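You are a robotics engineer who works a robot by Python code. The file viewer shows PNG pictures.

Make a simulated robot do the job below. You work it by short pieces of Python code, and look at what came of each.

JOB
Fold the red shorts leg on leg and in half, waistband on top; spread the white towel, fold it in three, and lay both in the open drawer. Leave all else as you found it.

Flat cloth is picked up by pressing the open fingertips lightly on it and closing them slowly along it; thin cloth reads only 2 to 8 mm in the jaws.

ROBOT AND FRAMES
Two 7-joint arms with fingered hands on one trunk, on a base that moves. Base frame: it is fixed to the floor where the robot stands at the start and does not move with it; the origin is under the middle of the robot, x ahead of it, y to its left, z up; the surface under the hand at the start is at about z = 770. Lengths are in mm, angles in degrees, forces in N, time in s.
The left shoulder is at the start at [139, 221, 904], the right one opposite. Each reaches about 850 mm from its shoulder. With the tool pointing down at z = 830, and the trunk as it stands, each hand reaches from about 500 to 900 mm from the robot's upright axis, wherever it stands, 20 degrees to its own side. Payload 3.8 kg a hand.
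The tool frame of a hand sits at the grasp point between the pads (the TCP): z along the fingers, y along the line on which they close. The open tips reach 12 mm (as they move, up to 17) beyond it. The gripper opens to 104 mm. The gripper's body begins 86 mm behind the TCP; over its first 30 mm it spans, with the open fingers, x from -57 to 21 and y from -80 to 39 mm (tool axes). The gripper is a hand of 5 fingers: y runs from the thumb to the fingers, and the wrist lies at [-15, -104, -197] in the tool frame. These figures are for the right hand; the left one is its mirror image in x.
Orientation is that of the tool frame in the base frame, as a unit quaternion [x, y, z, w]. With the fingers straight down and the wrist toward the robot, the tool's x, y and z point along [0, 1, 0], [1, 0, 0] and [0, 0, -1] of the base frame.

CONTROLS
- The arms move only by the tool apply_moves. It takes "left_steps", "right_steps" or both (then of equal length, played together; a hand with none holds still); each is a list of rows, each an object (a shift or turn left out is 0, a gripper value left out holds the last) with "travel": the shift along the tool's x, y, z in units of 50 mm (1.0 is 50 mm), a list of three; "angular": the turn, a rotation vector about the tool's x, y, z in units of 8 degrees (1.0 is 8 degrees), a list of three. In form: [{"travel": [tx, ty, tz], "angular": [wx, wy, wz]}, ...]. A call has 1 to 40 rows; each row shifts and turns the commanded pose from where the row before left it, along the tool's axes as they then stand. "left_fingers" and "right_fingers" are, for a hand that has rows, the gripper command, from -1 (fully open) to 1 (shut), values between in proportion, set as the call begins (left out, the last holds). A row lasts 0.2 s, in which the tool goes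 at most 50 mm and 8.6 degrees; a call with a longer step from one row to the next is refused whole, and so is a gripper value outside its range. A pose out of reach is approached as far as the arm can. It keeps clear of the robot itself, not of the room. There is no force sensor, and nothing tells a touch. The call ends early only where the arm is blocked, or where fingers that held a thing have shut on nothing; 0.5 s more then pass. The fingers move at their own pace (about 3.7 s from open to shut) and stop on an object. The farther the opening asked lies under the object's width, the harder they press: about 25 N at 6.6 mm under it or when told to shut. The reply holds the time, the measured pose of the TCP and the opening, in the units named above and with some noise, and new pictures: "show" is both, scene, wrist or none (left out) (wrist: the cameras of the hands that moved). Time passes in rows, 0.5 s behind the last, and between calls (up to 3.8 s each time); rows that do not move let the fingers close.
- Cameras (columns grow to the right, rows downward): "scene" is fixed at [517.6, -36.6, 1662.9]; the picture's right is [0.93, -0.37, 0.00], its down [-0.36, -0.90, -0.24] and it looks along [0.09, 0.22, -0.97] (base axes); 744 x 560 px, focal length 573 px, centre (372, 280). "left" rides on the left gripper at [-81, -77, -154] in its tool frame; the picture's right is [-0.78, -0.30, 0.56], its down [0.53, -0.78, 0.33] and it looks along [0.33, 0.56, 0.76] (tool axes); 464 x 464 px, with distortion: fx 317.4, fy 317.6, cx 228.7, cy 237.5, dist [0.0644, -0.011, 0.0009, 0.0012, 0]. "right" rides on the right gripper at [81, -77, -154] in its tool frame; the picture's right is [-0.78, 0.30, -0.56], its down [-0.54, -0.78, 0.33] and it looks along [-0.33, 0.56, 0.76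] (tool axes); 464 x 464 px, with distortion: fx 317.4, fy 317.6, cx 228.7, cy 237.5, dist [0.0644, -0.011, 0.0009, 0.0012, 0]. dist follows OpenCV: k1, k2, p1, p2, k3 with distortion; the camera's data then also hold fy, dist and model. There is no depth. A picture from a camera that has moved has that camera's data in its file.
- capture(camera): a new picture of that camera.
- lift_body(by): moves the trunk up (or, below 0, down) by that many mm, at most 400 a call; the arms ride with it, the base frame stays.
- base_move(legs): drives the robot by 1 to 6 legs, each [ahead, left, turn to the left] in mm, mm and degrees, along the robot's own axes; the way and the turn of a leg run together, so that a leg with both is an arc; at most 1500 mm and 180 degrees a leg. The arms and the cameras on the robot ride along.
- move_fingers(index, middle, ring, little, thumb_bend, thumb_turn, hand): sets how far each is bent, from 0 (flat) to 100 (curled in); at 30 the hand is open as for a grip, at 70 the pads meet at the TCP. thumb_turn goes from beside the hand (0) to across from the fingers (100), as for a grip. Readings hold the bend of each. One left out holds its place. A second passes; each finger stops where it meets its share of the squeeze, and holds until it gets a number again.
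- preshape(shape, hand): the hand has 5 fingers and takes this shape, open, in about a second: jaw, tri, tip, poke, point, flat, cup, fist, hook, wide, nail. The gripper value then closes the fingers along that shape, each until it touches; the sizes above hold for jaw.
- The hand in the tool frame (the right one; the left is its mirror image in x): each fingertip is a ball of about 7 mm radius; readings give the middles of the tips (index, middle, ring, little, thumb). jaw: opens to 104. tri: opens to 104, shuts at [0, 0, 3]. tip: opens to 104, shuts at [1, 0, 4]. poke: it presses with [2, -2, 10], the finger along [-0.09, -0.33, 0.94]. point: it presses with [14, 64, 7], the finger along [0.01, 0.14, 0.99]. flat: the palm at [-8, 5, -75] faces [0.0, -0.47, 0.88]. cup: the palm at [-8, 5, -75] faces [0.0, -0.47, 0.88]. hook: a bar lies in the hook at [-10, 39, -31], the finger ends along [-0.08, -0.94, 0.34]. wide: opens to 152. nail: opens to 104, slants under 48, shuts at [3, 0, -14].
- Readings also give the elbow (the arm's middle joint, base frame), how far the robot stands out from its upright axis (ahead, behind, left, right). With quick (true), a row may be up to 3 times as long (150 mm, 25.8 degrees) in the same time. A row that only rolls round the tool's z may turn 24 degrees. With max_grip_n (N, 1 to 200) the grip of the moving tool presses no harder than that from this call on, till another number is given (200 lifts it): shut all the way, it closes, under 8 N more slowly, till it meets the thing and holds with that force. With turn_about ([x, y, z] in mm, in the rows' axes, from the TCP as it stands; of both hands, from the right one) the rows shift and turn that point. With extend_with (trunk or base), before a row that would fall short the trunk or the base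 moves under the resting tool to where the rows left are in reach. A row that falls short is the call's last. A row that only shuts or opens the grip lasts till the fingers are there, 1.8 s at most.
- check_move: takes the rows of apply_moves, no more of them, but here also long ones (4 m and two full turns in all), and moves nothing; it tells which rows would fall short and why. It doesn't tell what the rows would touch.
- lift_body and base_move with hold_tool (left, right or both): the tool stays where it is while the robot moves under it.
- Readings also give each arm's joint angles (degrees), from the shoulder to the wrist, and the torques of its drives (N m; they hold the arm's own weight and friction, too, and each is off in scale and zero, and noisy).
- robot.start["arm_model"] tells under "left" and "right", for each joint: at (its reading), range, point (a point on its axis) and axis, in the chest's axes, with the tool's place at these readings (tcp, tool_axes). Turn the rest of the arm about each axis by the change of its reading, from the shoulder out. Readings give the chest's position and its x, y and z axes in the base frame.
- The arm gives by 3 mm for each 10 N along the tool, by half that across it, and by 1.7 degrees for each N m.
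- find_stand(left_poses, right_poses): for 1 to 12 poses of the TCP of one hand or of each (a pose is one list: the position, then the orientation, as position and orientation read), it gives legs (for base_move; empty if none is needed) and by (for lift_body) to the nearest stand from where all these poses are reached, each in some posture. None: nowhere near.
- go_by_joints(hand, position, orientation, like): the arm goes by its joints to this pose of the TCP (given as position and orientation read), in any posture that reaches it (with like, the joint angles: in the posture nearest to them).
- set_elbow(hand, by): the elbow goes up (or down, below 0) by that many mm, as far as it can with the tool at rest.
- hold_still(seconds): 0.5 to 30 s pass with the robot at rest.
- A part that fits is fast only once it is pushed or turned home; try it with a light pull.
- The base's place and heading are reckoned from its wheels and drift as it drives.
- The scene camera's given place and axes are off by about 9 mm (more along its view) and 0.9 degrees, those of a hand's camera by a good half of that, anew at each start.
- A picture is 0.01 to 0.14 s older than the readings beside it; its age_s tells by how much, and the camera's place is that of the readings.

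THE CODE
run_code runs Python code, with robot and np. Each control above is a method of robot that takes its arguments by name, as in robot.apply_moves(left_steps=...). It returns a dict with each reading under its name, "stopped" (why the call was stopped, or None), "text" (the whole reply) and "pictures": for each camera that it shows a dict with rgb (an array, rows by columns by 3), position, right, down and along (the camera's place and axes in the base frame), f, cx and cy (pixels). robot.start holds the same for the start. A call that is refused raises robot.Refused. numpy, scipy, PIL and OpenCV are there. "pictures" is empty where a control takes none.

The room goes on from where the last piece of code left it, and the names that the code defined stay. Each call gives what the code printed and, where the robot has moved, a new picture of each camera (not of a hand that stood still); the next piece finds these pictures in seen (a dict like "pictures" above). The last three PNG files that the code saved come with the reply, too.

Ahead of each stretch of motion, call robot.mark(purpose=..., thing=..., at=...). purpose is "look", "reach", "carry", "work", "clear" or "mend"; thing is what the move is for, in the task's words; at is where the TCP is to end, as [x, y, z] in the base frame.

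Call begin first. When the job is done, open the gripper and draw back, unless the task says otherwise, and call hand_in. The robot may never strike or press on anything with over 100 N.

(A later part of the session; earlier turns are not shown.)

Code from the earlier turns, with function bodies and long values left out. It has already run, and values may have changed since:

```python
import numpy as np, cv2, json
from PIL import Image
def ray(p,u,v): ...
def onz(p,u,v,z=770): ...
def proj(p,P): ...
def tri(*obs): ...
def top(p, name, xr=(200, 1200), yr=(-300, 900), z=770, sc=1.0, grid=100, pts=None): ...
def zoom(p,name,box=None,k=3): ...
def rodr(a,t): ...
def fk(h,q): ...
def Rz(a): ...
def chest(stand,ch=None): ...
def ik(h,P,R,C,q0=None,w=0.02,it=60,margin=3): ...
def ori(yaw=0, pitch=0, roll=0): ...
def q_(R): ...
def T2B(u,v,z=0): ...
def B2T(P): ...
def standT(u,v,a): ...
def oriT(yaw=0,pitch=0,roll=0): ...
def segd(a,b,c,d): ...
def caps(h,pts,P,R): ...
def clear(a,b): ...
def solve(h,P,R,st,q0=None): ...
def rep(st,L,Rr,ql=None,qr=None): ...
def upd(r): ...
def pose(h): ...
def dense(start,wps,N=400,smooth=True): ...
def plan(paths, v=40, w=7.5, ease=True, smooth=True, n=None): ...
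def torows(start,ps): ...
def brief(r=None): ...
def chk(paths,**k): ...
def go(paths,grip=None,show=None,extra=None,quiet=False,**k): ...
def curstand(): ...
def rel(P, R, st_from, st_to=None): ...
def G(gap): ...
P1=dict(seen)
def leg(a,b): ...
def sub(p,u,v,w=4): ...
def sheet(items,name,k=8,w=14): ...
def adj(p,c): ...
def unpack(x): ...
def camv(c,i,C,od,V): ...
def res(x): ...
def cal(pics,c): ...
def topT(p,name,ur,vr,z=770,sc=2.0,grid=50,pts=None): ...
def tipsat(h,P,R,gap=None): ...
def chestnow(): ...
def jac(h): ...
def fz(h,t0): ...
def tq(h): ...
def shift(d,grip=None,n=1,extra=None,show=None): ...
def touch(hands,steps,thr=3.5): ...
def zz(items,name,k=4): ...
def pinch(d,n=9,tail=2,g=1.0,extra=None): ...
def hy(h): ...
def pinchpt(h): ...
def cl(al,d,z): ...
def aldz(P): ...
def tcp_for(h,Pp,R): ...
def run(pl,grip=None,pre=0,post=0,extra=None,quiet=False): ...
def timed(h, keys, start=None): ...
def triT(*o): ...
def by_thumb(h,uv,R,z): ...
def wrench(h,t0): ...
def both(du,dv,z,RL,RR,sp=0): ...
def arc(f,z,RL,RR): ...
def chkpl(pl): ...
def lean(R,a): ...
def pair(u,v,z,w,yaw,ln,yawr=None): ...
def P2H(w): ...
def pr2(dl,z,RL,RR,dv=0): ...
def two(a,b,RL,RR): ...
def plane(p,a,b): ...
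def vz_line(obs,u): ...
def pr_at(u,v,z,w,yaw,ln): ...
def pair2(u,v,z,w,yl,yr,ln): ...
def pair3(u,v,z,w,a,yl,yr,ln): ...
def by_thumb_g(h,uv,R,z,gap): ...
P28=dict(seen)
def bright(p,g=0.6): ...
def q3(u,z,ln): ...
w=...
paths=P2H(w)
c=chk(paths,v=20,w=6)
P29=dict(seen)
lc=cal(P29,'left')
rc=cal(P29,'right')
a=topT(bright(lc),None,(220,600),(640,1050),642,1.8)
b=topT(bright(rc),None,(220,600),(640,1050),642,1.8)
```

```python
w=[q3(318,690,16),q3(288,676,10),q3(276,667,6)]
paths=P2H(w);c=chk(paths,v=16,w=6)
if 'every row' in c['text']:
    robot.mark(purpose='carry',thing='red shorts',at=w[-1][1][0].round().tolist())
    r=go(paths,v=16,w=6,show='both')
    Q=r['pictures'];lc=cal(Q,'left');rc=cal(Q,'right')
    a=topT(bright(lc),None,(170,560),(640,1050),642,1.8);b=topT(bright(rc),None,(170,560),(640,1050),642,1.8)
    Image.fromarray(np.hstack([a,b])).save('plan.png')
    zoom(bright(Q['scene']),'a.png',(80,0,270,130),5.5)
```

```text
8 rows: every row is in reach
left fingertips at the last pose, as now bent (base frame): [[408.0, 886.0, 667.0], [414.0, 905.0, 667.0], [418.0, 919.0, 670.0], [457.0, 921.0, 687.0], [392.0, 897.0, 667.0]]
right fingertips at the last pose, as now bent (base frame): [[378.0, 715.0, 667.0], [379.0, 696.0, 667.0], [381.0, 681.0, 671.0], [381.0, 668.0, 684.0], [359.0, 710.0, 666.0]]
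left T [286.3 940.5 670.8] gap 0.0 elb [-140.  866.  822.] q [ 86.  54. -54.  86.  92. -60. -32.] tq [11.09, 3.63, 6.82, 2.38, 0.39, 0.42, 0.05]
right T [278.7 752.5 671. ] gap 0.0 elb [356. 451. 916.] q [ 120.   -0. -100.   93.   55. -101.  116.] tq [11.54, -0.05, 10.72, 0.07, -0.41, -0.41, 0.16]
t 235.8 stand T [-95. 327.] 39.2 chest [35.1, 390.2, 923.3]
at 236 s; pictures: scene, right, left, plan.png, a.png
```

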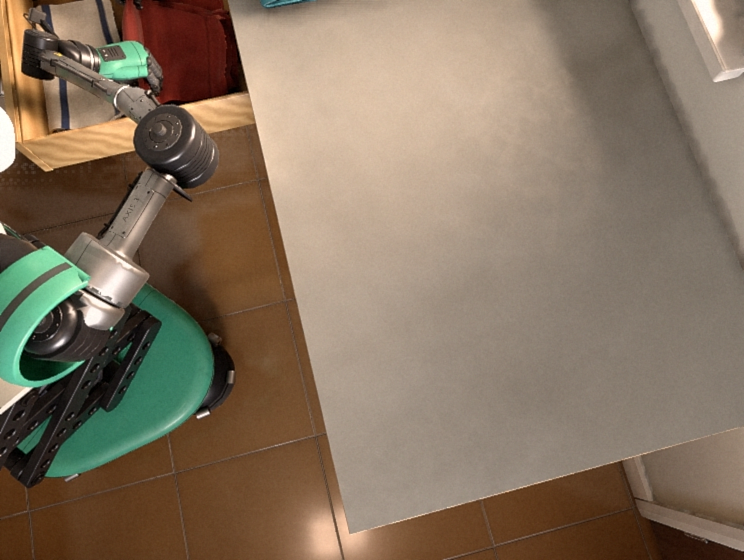

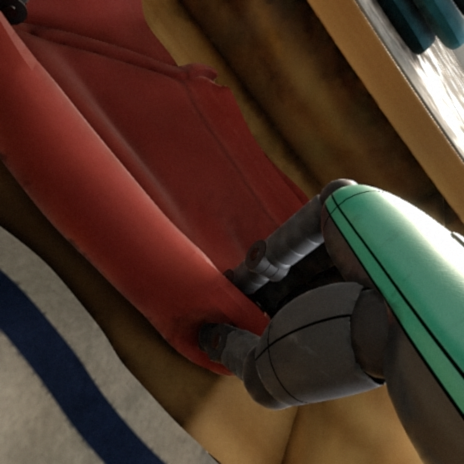

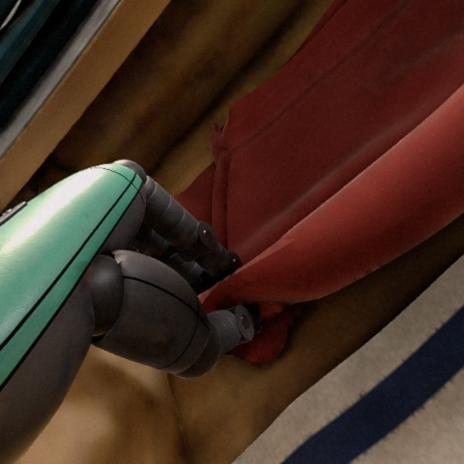

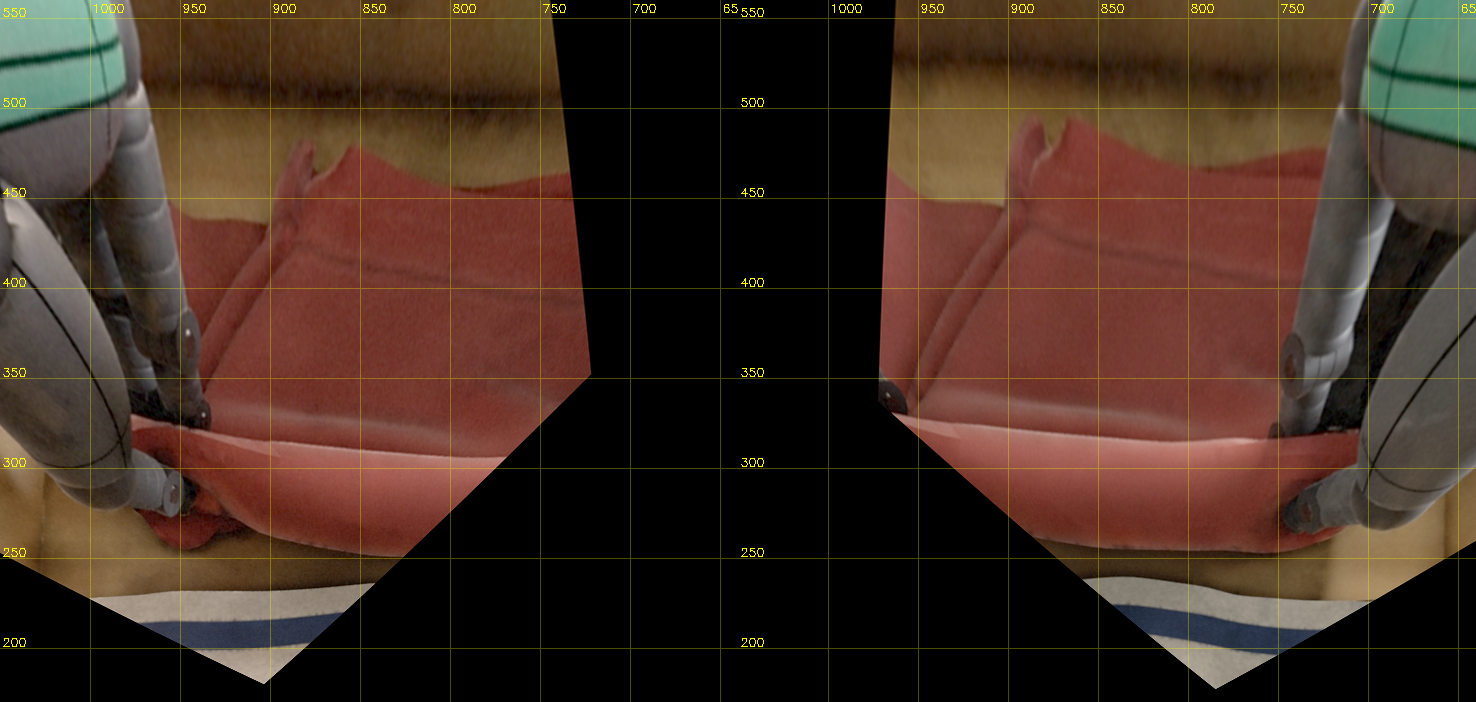

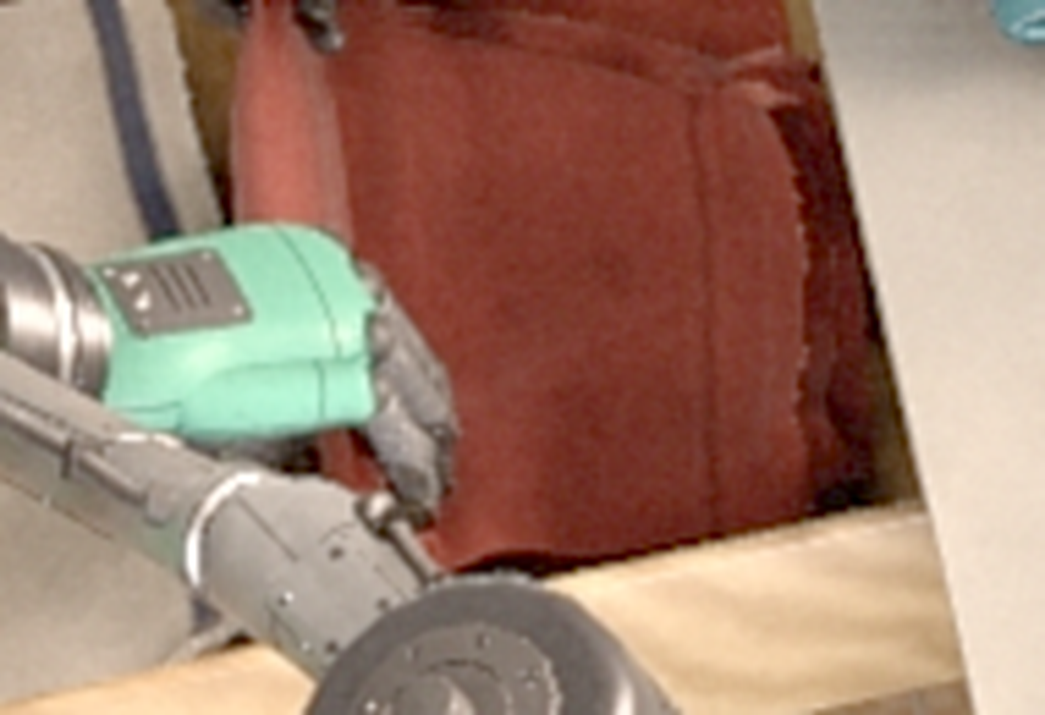

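```python
pl_,RL=pose('left');pr_,RR=pose('right')
L=[(pl_+T2B(-5,0,6),lean(RL,-3)),(pl_+T2B(-18,0,22),lean(RL,-7)),(pl_+T2B(-22,0,70),lean(RL,-7)),(pl_+T2B(-22,-8,190),lean(RL,-6))]
Rr=[(pr_+T2B(-5,0,6),lean(RR,-3)),(pr_+T2B(-18,0,22),lean(RR,-7)),(pr_+T2B(-22,0,70),lean(RR,-7)),(pr_+T2B(-10,-6,190),Rz(6)@lean(RR,-6))]
ks=[3,7,10,15]
pl={'left':timed('left',[(k,*w) for k,w in zip(ks,L)]),'right':timed('right',[(k,*w) for k,w in zip(ks,Rr)])}
if chkpl(pl):
    robot.mark(purpose='clear',thing='red shorts',at=Rr[-1][0].round().tolist())
    r=run(pl,grip={'left':G(56),'right':G(56)},pre=5)
```

```text
['every row is in reach']
left T [264.7 932.9 860.9] gap 56.6 elb [-104.  876.  894.] q [109.  50. -51.  81.  93. -87. -22.] tq [11.32, 0.48, 6.01, 1.7, 0.48, 0.45, 0.07]
right T [269.4 746.3 860.9] gap 56.3 elb [ 350.  415. 1033.] q [ 143.    4.  -89.   91.   80. -101.  100.] tq [11.43, 1.96, 10.54, -3.62, -0.58, -0.3, 0.1]
t 241.6 stand T [-95. 327.] 39.2 chest [34.5, 389.9, 923.7]
at 242 s; pictures: scene, right, left
```

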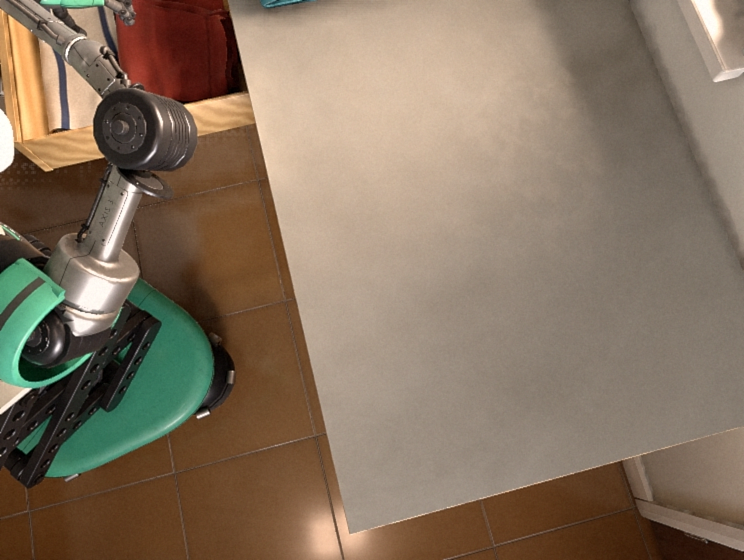

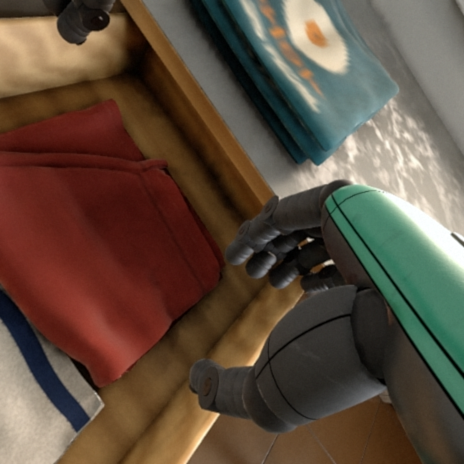

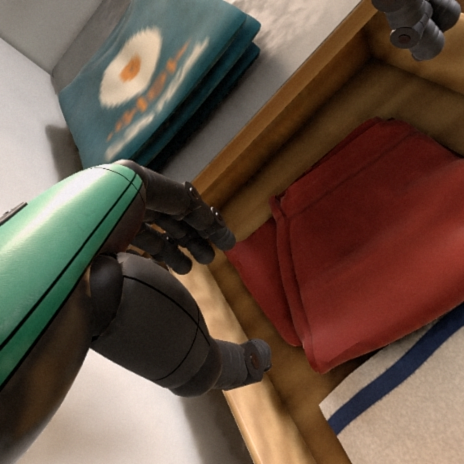

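```python
P30=dict(seen);lc=cal(P30,'left');rc=cal(P30,'right')
a=topT(bright(lc),None,(100,560),(640,1060),650,1.8);b=topT(bright(rc),None,(100,560),(640,1060),650,1.8)
Image.fromarray(np.hstack([a,b])).save('plan.png')
```

```text
at 242 s; pictures: plan.png
```

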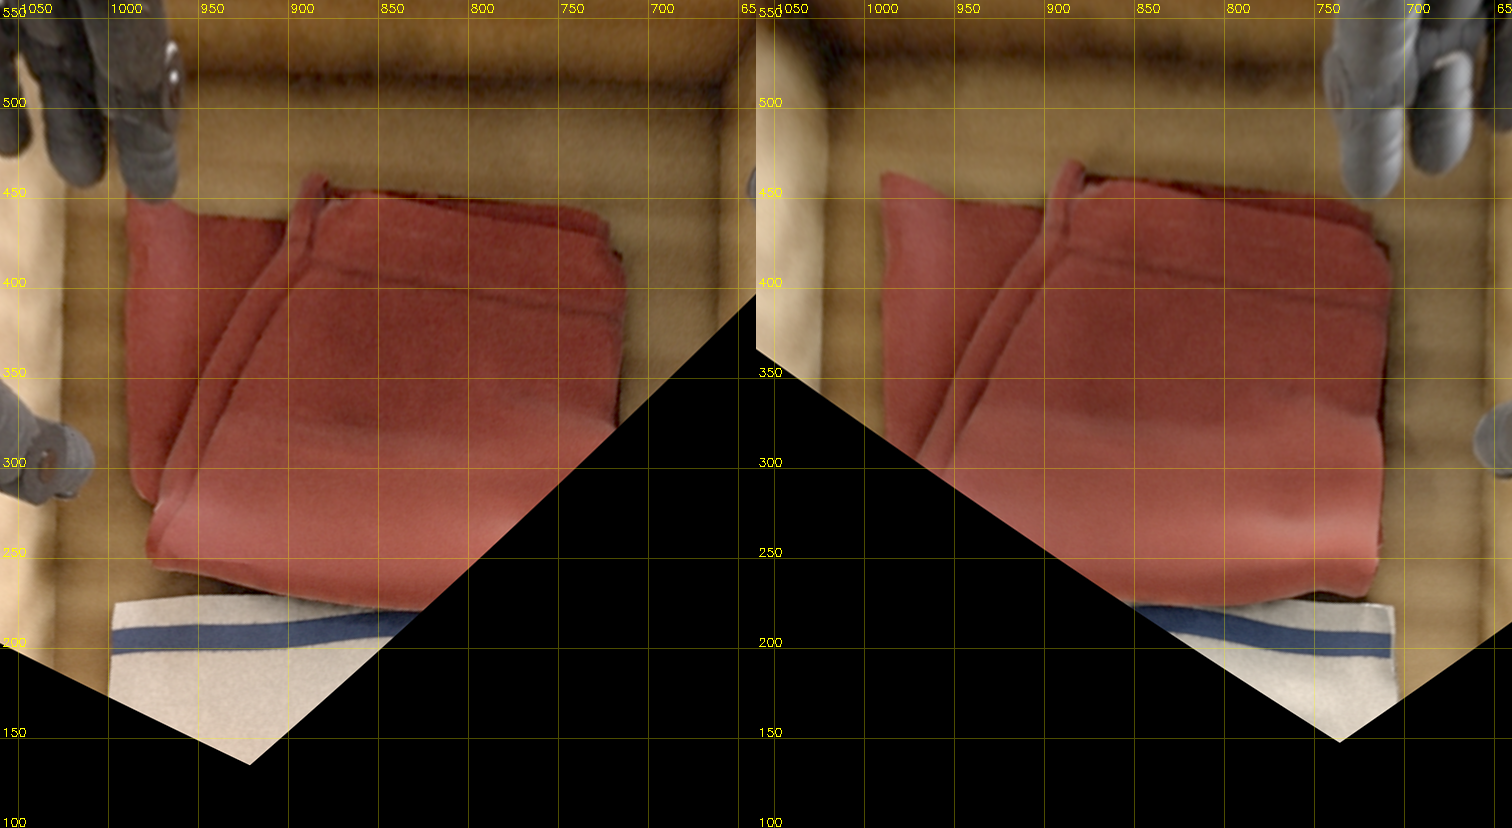

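```python
zz([(bright(P30['left'],.55),(250,240,420,400)),(bright(P30['right'],.55),(30,260,200,420))],'z.png',k=5)
zoom(bright(P30['scene']),'a.png',(20,0,270,150),5)
```

```text
at 242 s; pictures: z.png, a.png
```

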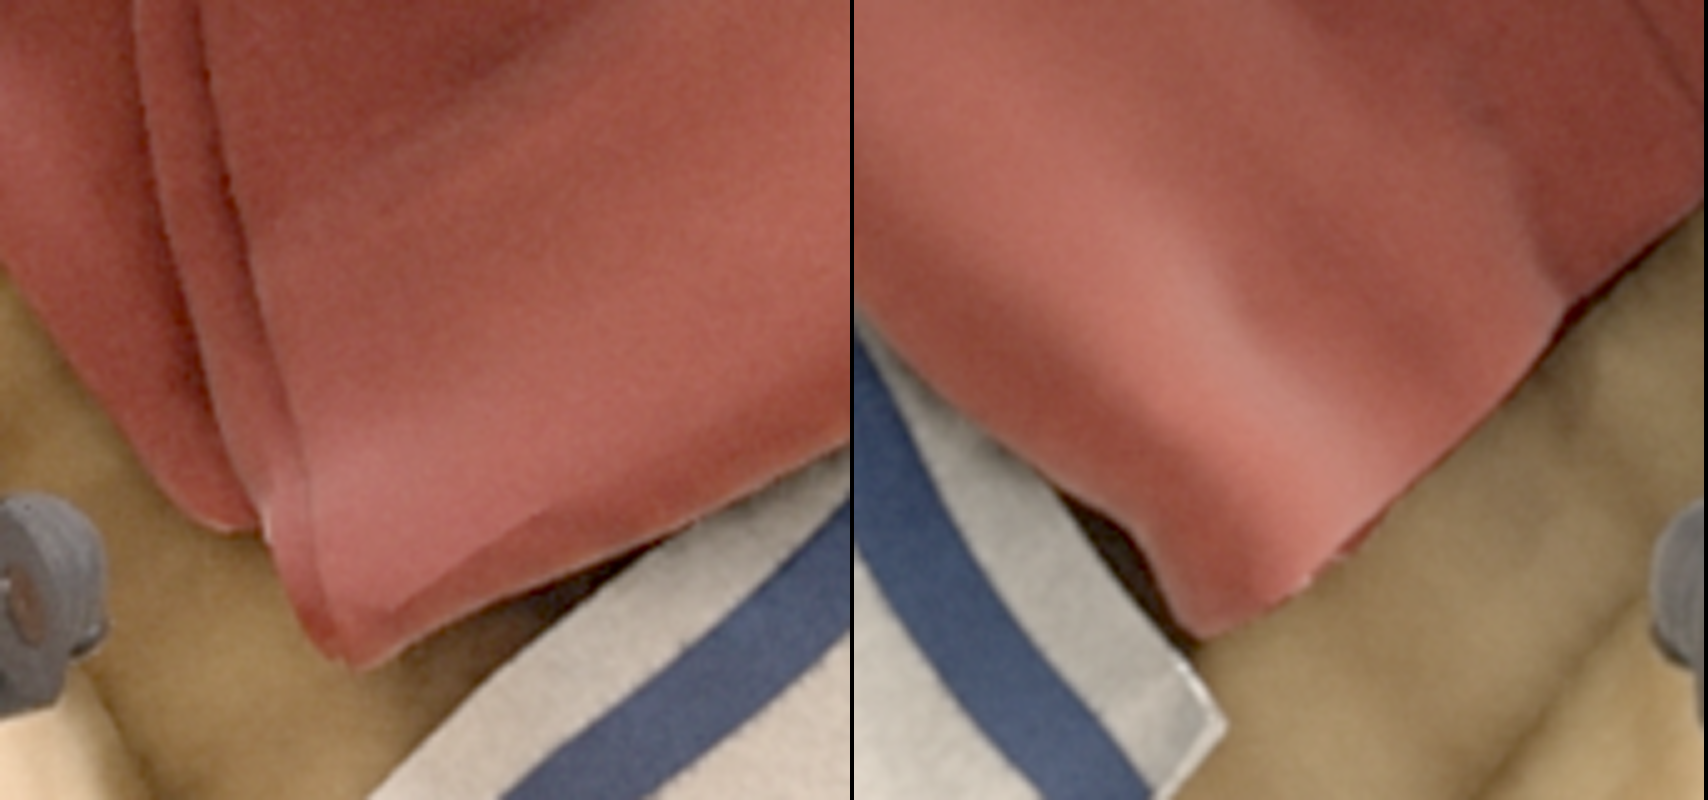

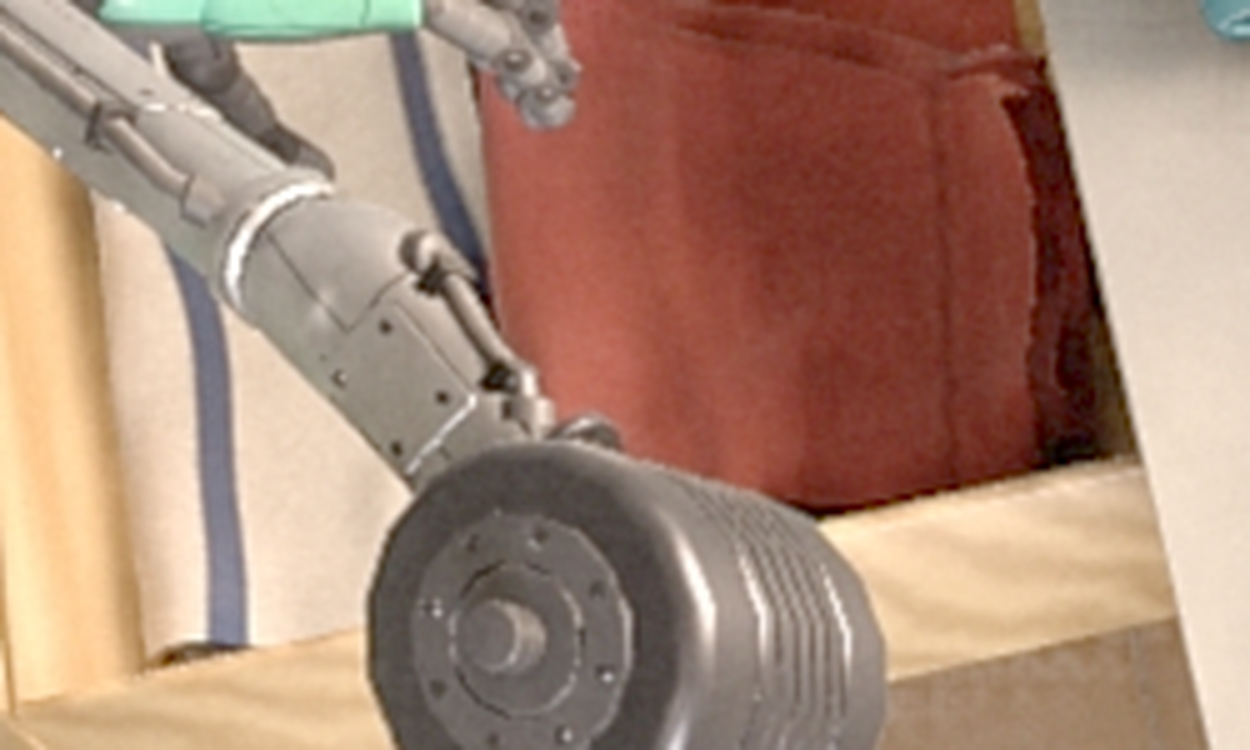

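```python
paths={'left':[(T2B(215,815,985),oriT(25,0))],'right':[(T2B(440,520,985),oriT(52,0))]}
c=chk(paths,v=30,w=5)
if 'every row' in c['text']:
    robot.mark(purpose='clear',thing='open drawer',at=paths['right'][0][0].round().tolist())
    r=go(paths,v=30,w=5,grip={'left':-1,'right':-1})
    F=robot.capture(camera='scene')['pictures']['scene']
    a=cv2.resize(P1['scene']['rgb'][0:190,0:340],None,fx=2.5,fy=2.5,interpolation=cv2.INTER_CUBIC);b=cv2.resize(F['rgb'][0:190,0:340],None,fx=2.5,fy=2.5,interpolation=cv2.INTER_CUBIC)
    Image.fromarray(np.hstack([a,b])).save('cmp.png')
```

```text
12 rows: every row is in reach
left fingertips at the last pose, as now bent (base frame): [[356.0, 784.0, 981.0], [351.0, 800.0, 981.0], [346.0, 816.0, 985.0], [343.0, 831.0, 998.0], [286.0, 769.0, 982.0]]
right fingertips at the last pose, as now bent (base frame): [[525.0, 486.0, 982.0], [537.0, 474.0, 982.0], [550.0, 463.0, 986.0], [560.0, 454.0, 998.0], [479.0, 432.0, 983.0]]
left T [214.4 815.2 985.5] gap 96.0 elb [-112.  873.  958.] q [ 128.   51.  -52.  106.   85. -104.   38.] tq [8.93, -1.9, 5.27, -1.13, -0.31, 0.36, 0.01]
right T [439.3 520.6 985.8] gap 97.9 elb [417. 161. 995.] q [145.  58. -72. 109.  94. -96.  40.] tq [8.77, -4.29, 8.6, -3.94, -0.37, 0.49, 0.01]
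t 244.4 stand T [-95. 327.] 39.2 chest [35.3, 390.6, 921.9]
at 245 s; pictures: scene, right, left, cmp.png
```

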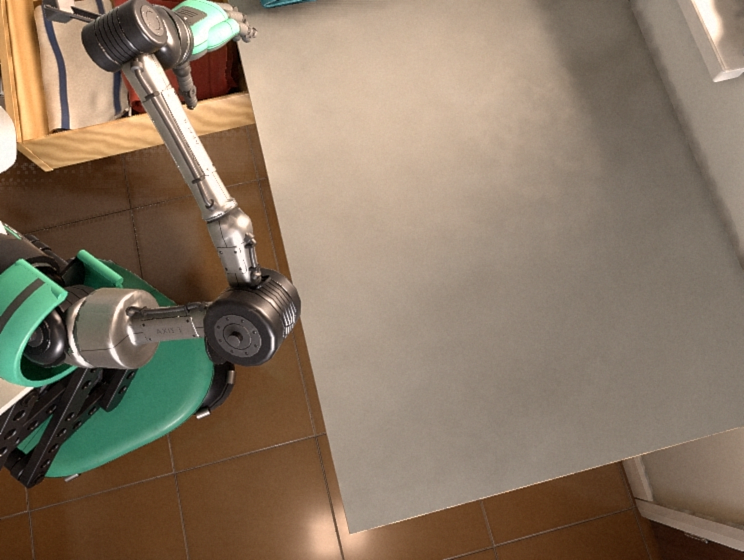

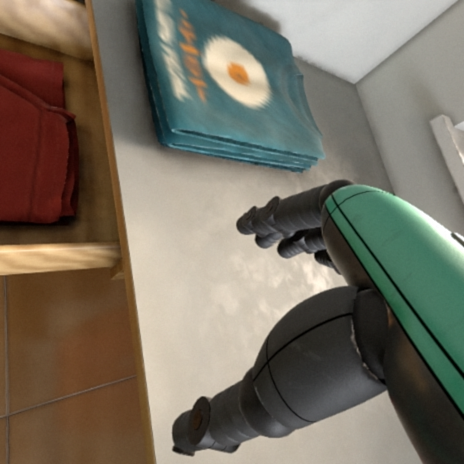

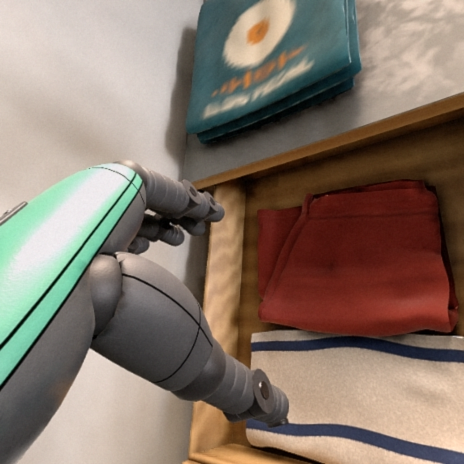

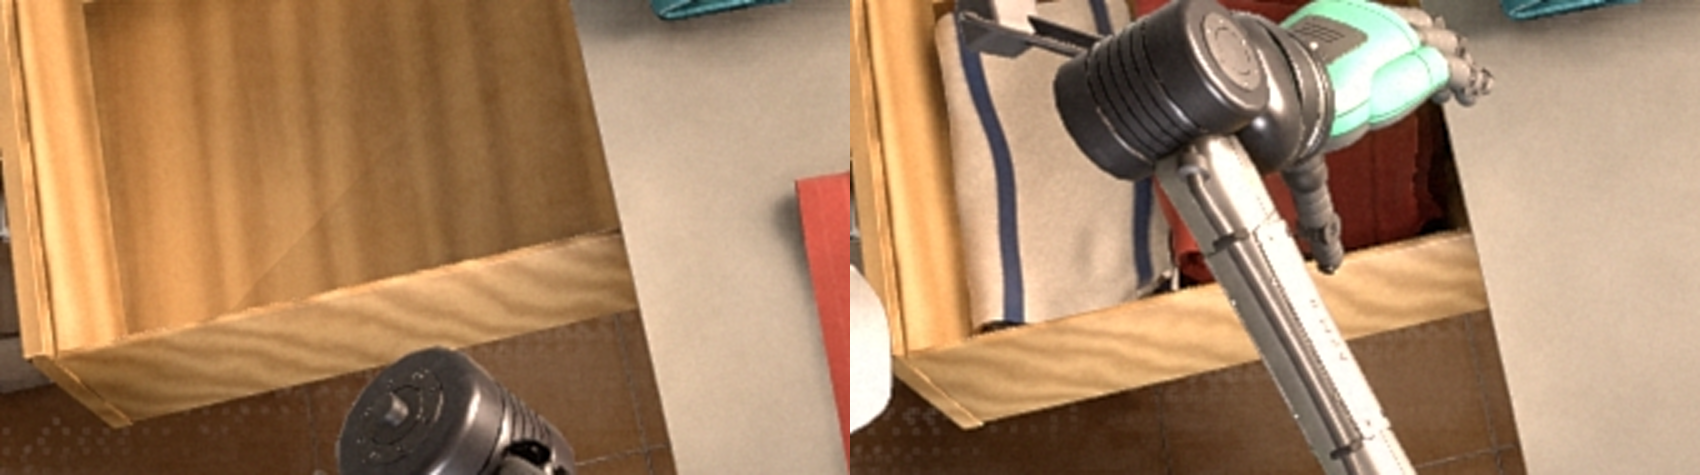

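Request:
hand_in()

```text
Handed in.
```

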